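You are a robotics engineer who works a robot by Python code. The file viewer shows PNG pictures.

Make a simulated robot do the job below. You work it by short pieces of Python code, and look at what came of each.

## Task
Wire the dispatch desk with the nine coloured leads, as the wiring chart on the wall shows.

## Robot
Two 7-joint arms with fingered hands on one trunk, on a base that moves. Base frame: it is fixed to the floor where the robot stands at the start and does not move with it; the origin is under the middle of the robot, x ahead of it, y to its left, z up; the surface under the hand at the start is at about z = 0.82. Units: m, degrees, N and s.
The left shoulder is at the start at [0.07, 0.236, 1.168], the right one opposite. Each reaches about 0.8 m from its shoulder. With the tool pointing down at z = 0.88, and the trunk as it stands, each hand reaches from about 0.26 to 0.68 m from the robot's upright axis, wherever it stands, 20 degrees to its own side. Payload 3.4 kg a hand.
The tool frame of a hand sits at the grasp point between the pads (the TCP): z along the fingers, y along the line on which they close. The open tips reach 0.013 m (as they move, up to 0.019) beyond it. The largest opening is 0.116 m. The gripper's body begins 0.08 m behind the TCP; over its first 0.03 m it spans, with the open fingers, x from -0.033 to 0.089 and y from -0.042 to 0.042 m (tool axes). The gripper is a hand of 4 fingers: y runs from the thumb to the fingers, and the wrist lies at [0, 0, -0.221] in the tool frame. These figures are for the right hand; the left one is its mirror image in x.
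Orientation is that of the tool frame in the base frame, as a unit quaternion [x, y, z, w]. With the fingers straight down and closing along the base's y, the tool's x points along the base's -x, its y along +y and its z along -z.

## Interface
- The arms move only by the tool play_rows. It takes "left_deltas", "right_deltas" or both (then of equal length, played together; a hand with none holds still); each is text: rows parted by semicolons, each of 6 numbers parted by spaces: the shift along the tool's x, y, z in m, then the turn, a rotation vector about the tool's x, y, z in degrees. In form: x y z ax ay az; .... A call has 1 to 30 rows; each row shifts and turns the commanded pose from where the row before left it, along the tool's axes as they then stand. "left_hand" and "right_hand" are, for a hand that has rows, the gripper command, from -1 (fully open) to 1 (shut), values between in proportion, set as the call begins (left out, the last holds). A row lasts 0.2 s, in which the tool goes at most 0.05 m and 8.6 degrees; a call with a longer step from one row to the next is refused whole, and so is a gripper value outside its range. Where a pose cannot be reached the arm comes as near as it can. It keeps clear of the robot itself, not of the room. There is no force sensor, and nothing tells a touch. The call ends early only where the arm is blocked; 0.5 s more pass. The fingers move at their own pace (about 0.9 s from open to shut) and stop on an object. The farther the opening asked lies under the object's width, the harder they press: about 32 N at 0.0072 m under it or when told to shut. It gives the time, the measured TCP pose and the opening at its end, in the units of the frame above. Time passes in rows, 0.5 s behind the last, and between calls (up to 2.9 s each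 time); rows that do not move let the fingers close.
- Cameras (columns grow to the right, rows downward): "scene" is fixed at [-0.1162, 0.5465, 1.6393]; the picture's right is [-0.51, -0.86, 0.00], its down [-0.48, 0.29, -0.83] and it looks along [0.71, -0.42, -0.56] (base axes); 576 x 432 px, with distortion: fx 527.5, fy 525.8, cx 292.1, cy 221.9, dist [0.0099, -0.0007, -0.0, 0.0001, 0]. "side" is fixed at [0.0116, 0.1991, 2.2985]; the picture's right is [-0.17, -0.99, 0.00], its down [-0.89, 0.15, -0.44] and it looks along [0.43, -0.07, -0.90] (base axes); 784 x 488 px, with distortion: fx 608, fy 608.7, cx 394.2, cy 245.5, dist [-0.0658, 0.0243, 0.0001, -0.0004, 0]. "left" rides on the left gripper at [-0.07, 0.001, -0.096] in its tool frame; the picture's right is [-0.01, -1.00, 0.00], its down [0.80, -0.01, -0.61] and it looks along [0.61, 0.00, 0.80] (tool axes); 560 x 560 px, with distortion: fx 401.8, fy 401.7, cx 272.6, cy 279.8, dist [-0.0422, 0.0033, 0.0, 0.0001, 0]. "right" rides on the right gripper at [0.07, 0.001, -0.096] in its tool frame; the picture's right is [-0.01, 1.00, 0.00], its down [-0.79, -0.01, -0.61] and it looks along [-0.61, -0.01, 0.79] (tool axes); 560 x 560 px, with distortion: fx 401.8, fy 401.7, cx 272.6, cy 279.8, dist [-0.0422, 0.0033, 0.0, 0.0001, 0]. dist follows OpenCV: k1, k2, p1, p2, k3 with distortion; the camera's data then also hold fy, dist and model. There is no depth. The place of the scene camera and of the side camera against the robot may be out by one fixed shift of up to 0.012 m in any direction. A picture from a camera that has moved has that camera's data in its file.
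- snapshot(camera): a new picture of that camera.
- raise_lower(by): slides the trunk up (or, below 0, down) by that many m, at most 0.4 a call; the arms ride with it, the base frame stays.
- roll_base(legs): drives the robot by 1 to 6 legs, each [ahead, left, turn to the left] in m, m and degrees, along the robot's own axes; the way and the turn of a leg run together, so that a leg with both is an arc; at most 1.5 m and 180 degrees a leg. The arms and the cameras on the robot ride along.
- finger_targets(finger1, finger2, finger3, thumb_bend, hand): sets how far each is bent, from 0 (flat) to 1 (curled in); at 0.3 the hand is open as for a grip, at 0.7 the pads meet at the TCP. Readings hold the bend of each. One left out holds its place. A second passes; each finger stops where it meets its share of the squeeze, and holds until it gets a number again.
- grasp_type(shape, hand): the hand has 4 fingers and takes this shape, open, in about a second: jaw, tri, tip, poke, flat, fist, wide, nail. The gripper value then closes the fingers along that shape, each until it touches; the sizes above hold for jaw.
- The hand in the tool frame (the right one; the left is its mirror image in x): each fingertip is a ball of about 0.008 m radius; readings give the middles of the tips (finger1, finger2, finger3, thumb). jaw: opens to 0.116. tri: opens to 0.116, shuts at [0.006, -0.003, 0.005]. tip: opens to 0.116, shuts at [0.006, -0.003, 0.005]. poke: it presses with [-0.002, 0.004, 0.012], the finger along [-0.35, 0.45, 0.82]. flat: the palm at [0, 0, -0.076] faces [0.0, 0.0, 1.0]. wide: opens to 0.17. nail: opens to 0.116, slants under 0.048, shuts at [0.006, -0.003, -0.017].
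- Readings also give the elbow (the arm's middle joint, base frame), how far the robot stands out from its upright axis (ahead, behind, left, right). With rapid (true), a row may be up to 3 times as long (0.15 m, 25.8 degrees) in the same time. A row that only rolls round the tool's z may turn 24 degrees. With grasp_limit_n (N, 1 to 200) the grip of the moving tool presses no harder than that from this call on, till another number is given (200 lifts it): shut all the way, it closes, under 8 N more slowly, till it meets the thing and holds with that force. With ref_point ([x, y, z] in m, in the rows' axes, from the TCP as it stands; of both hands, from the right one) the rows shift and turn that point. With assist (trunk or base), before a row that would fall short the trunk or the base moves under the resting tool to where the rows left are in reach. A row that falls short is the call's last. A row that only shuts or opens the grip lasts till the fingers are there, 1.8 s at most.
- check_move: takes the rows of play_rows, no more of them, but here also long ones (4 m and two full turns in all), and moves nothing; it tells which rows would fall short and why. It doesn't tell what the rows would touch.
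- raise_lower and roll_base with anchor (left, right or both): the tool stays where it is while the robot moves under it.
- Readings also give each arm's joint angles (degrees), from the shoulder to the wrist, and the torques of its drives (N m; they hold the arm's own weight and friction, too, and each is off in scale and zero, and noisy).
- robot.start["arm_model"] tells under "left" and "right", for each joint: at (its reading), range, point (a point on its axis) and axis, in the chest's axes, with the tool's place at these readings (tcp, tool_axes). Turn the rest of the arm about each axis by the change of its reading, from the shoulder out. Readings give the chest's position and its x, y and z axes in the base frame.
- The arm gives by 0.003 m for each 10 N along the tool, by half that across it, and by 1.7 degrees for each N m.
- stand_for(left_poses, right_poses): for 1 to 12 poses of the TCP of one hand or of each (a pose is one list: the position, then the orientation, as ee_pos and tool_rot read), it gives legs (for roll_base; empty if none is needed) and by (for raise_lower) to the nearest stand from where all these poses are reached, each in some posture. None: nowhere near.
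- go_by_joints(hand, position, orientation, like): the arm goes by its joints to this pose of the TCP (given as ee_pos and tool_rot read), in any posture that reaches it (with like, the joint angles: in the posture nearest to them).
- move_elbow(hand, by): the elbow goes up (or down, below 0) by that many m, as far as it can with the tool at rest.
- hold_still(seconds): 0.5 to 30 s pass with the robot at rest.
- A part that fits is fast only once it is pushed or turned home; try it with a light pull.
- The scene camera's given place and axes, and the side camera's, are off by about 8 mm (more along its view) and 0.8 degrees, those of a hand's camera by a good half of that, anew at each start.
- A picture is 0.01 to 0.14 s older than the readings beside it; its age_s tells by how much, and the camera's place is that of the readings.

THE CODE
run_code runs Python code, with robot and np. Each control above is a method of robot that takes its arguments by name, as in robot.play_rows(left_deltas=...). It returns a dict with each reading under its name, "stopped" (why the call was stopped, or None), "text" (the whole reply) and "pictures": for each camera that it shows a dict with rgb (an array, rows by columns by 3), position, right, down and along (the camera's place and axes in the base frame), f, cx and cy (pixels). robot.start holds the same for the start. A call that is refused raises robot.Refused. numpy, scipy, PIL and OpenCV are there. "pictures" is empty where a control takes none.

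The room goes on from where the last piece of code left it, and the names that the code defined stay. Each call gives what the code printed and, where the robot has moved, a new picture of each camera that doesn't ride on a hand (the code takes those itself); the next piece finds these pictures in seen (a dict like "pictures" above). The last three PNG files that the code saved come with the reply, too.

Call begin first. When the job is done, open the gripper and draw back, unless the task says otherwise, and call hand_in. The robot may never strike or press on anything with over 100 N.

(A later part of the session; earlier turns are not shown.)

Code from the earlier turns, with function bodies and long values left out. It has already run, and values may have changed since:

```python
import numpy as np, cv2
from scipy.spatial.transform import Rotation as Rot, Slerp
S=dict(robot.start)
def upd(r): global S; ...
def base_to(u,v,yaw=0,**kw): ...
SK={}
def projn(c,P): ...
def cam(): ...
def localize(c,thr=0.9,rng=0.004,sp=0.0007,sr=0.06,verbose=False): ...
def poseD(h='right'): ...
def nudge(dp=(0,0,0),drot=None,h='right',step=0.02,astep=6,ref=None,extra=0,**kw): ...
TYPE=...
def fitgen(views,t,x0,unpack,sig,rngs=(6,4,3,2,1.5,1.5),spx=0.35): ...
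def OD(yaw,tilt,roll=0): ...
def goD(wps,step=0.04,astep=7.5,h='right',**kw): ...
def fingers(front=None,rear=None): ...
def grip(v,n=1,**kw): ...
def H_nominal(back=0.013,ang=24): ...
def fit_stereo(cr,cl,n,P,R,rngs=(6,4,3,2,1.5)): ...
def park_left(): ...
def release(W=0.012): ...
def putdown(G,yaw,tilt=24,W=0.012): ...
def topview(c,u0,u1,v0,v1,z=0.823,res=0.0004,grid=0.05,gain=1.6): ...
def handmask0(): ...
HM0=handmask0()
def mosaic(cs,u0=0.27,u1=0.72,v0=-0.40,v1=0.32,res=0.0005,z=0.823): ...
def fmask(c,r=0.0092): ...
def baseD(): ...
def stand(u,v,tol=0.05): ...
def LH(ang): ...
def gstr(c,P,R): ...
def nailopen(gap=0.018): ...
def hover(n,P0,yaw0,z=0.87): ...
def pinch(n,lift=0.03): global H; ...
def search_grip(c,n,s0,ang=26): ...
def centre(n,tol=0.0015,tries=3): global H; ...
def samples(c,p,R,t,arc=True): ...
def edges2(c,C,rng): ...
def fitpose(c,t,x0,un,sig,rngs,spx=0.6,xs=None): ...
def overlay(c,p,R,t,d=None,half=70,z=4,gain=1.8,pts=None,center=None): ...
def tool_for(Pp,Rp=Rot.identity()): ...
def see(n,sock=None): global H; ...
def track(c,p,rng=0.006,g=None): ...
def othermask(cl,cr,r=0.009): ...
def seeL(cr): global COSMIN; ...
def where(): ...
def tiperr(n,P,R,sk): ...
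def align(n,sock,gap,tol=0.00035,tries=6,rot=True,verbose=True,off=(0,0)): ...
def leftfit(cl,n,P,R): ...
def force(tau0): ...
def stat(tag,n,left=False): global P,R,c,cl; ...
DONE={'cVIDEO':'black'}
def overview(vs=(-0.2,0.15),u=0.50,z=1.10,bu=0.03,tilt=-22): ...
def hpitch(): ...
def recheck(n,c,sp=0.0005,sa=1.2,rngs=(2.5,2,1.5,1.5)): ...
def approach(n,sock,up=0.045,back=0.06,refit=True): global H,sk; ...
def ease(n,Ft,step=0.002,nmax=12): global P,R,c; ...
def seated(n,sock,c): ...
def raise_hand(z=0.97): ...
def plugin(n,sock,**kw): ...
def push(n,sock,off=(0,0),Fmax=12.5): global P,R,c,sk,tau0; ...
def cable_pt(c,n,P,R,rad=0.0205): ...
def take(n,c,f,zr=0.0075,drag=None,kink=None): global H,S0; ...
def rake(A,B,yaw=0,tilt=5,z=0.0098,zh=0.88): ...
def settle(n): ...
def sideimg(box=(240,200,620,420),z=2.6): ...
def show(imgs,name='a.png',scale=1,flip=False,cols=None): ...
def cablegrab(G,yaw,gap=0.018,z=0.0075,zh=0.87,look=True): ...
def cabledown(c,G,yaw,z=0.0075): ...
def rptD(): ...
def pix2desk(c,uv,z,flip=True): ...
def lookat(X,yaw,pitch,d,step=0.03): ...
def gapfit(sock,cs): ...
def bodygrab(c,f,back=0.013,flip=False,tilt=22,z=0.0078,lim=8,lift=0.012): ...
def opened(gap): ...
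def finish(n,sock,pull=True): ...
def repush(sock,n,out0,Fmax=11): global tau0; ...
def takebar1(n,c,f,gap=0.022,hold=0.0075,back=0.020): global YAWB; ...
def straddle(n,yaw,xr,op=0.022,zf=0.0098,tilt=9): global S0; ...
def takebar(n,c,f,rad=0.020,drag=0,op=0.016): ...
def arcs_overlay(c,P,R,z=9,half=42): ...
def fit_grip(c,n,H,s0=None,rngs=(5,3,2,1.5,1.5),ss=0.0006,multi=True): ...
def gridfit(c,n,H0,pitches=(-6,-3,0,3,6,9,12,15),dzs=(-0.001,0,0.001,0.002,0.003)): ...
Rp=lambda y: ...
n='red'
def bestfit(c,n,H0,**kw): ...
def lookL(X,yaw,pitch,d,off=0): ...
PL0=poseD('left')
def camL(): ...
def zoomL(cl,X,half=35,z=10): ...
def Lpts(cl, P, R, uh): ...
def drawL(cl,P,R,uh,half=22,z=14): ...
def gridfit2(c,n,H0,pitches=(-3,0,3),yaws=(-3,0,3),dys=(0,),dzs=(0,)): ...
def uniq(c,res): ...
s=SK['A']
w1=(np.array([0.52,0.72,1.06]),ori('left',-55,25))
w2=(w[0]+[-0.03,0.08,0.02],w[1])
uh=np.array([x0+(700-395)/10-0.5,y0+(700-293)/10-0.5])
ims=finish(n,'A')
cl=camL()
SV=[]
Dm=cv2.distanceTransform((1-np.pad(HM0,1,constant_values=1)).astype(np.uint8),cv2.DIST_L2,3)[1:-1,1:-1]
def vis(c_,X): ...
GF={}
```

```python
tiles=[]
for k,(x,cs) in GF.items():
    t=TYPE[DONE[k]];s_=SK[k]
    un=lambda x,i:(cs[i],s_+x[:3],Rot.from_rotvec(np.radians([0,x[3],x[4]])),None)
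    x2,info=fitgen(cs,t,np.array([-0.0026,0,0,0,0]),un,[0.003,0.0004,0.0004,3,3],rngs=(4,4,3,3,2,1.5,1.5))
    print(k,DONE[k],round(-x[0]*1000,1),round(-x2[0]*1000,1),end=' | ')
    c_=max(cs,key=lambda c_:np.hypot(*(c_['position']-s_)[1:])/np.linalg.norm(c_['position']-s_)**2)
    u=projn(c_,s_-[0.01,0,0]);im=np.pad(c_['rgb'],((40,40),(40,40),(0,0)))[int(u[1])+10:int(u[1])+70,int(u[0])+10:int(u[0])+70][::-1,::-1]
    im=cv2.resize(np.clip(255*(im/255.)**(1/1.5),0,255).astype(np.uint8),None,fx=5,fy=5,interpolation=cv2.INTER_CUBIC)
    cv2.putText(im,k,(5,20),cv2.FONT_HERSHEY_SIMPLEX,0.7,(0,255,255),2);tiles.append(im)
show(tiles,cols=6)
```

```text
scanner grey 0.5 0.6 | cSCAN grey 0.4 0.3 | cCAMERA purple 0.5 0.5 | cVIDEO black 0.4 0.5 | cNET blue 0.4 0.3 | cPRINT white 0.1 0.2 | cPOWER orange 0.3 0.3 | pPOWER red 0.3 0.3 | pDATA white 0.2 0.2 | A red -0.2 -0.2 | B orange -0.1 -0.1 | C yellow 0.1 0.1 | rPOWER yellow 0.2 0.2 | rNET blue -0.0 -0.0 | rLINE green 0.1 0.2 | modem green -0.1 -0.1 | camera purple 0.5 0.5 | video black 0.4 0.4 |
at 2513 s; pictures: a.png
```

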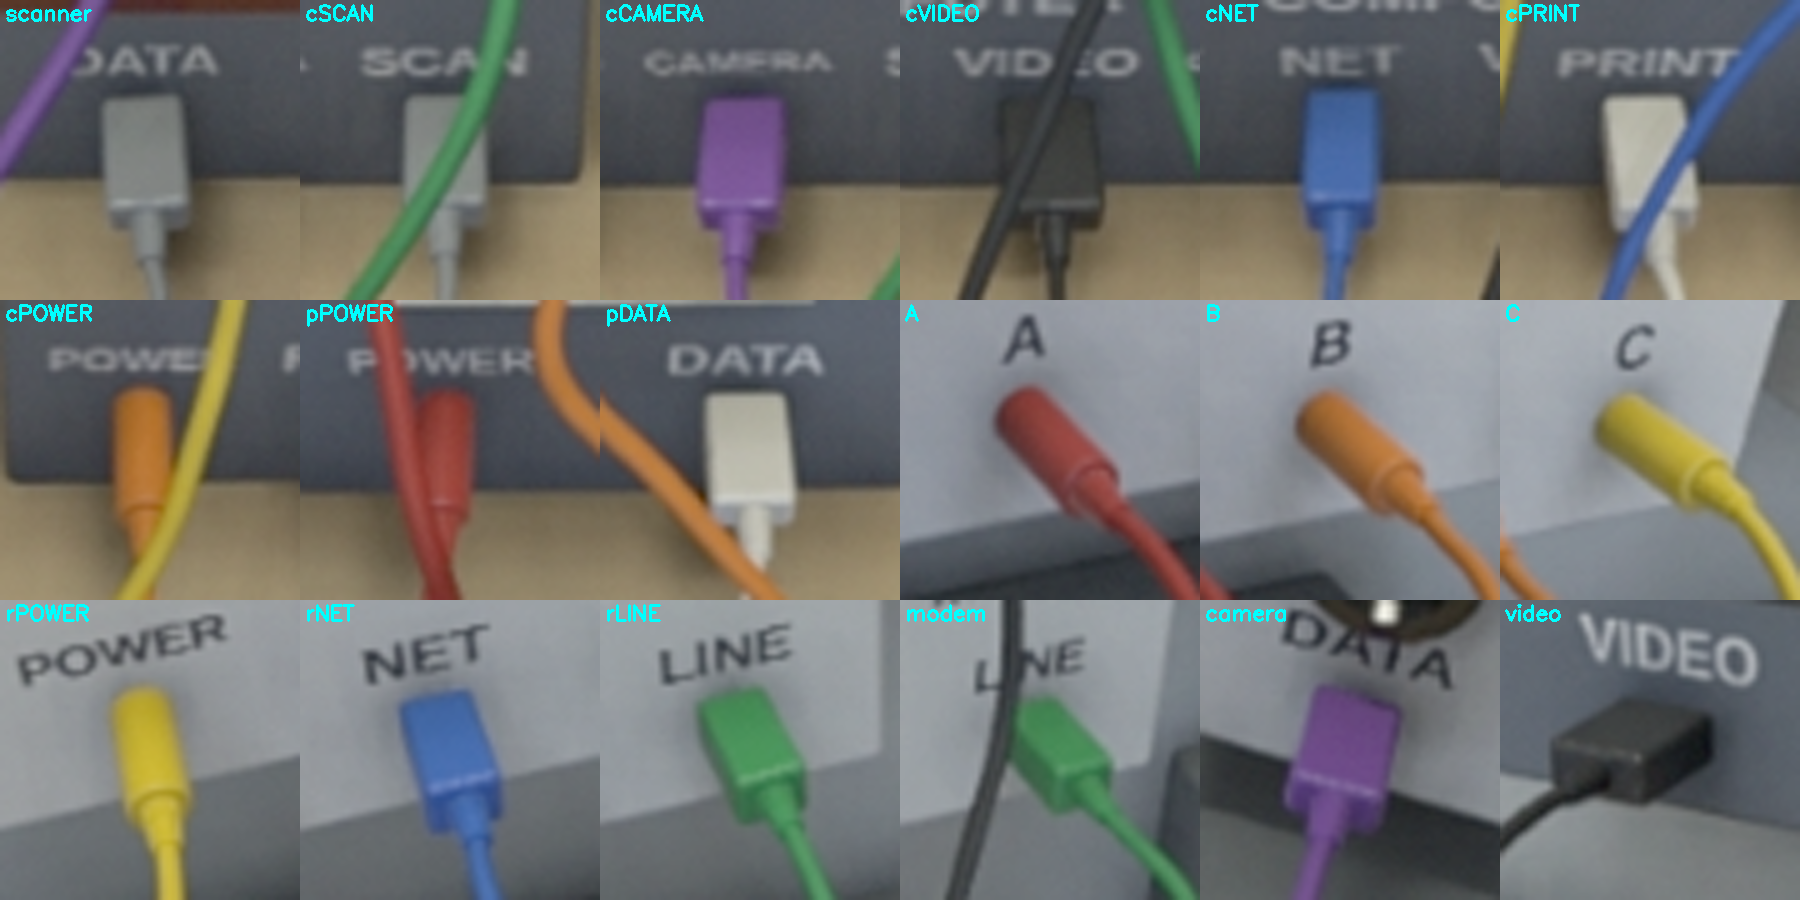

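```python
goD([(np.array([0.44,-0.05,1.12]),OD(0,8))])
upd(robot.grasp_type(shape='jaw',hand='right'));grip(-1,n=2,grasp_limit_n=200)
base_to(-0.15,0.0)
upd(robot.hold_still(seconds=5))
print(S['stopped'],S['right_gripper_width'],S['left_gripper_width'],poseD()[0],poseD('left')[0])
sc_=robot.snapshot(camera='scene')['pictures']['scene']['rgb']
show([cv2.resize(np.ascontiguousarray(sc_[10:400,60:450]),None,fx=3,fy=3,interpolation=cv2.INTER_CUBIC)])
```

```text
None 0.1157 0.1159 [ 0.208  -0.2336  1.1205] [0.0696 0.5183 1.0242]
at 2524 s; pictures: scene, side, a.png
```

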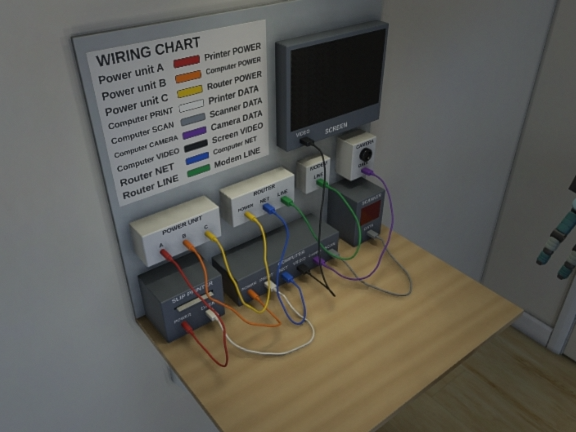

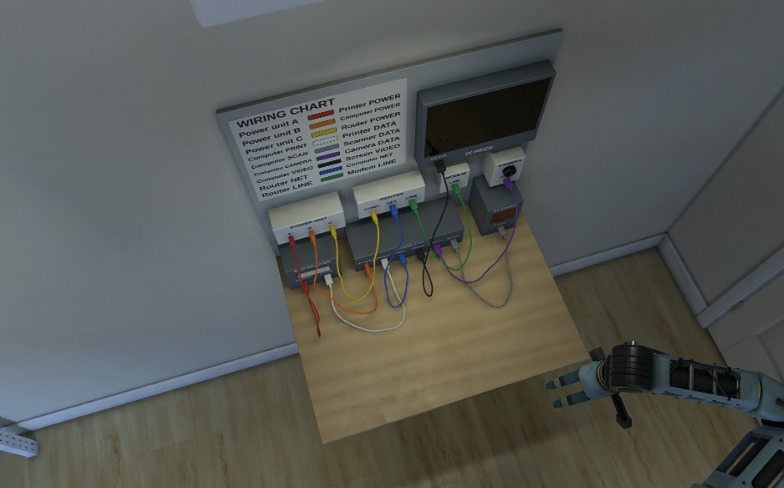

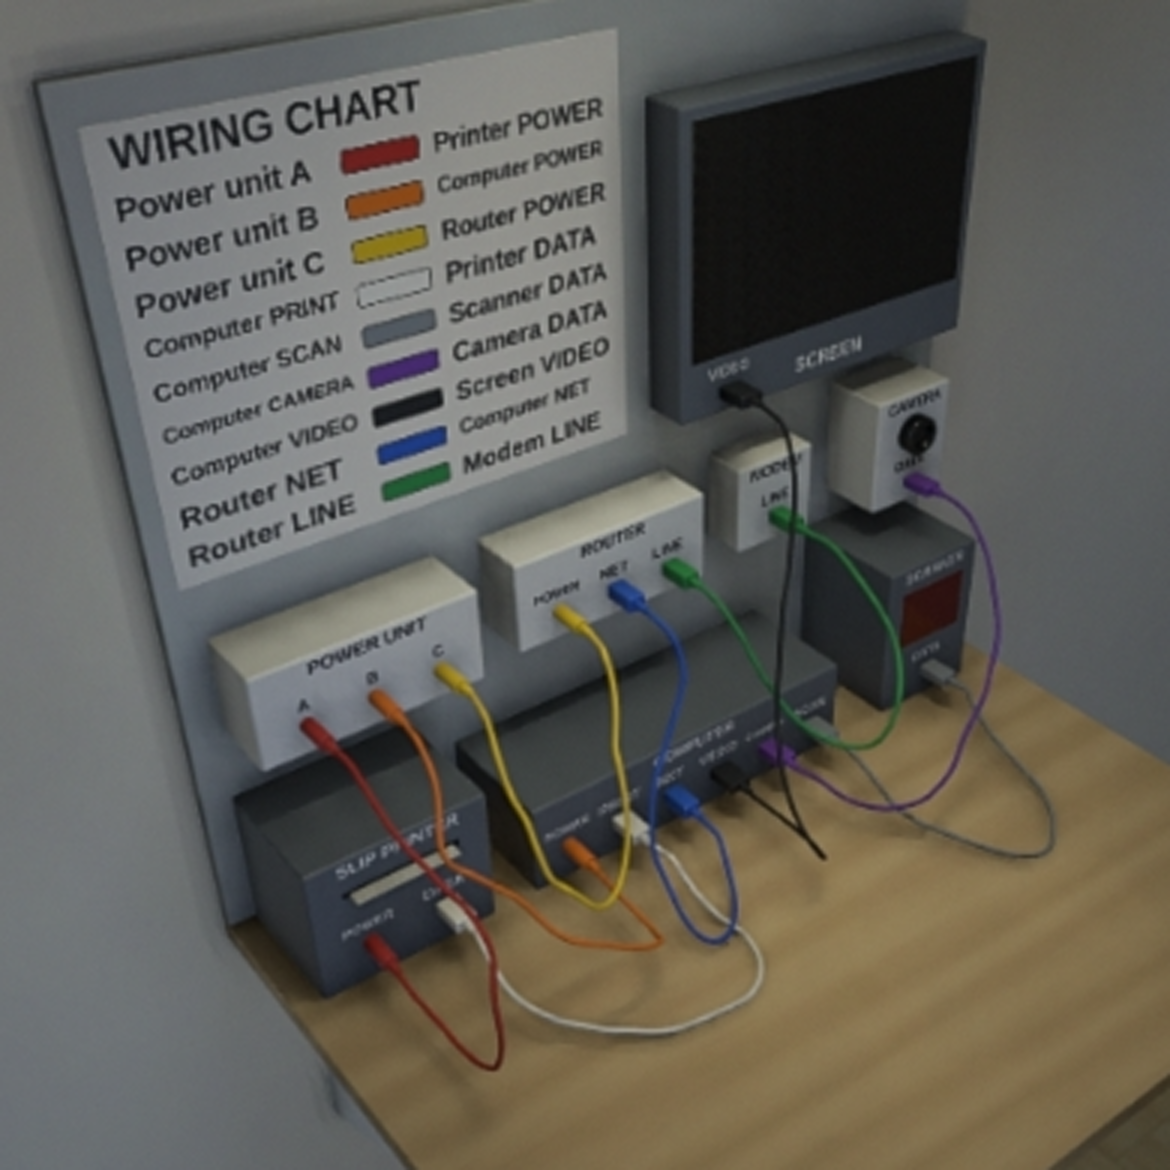

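Request:
hand_in()

```text
Handed in.
```

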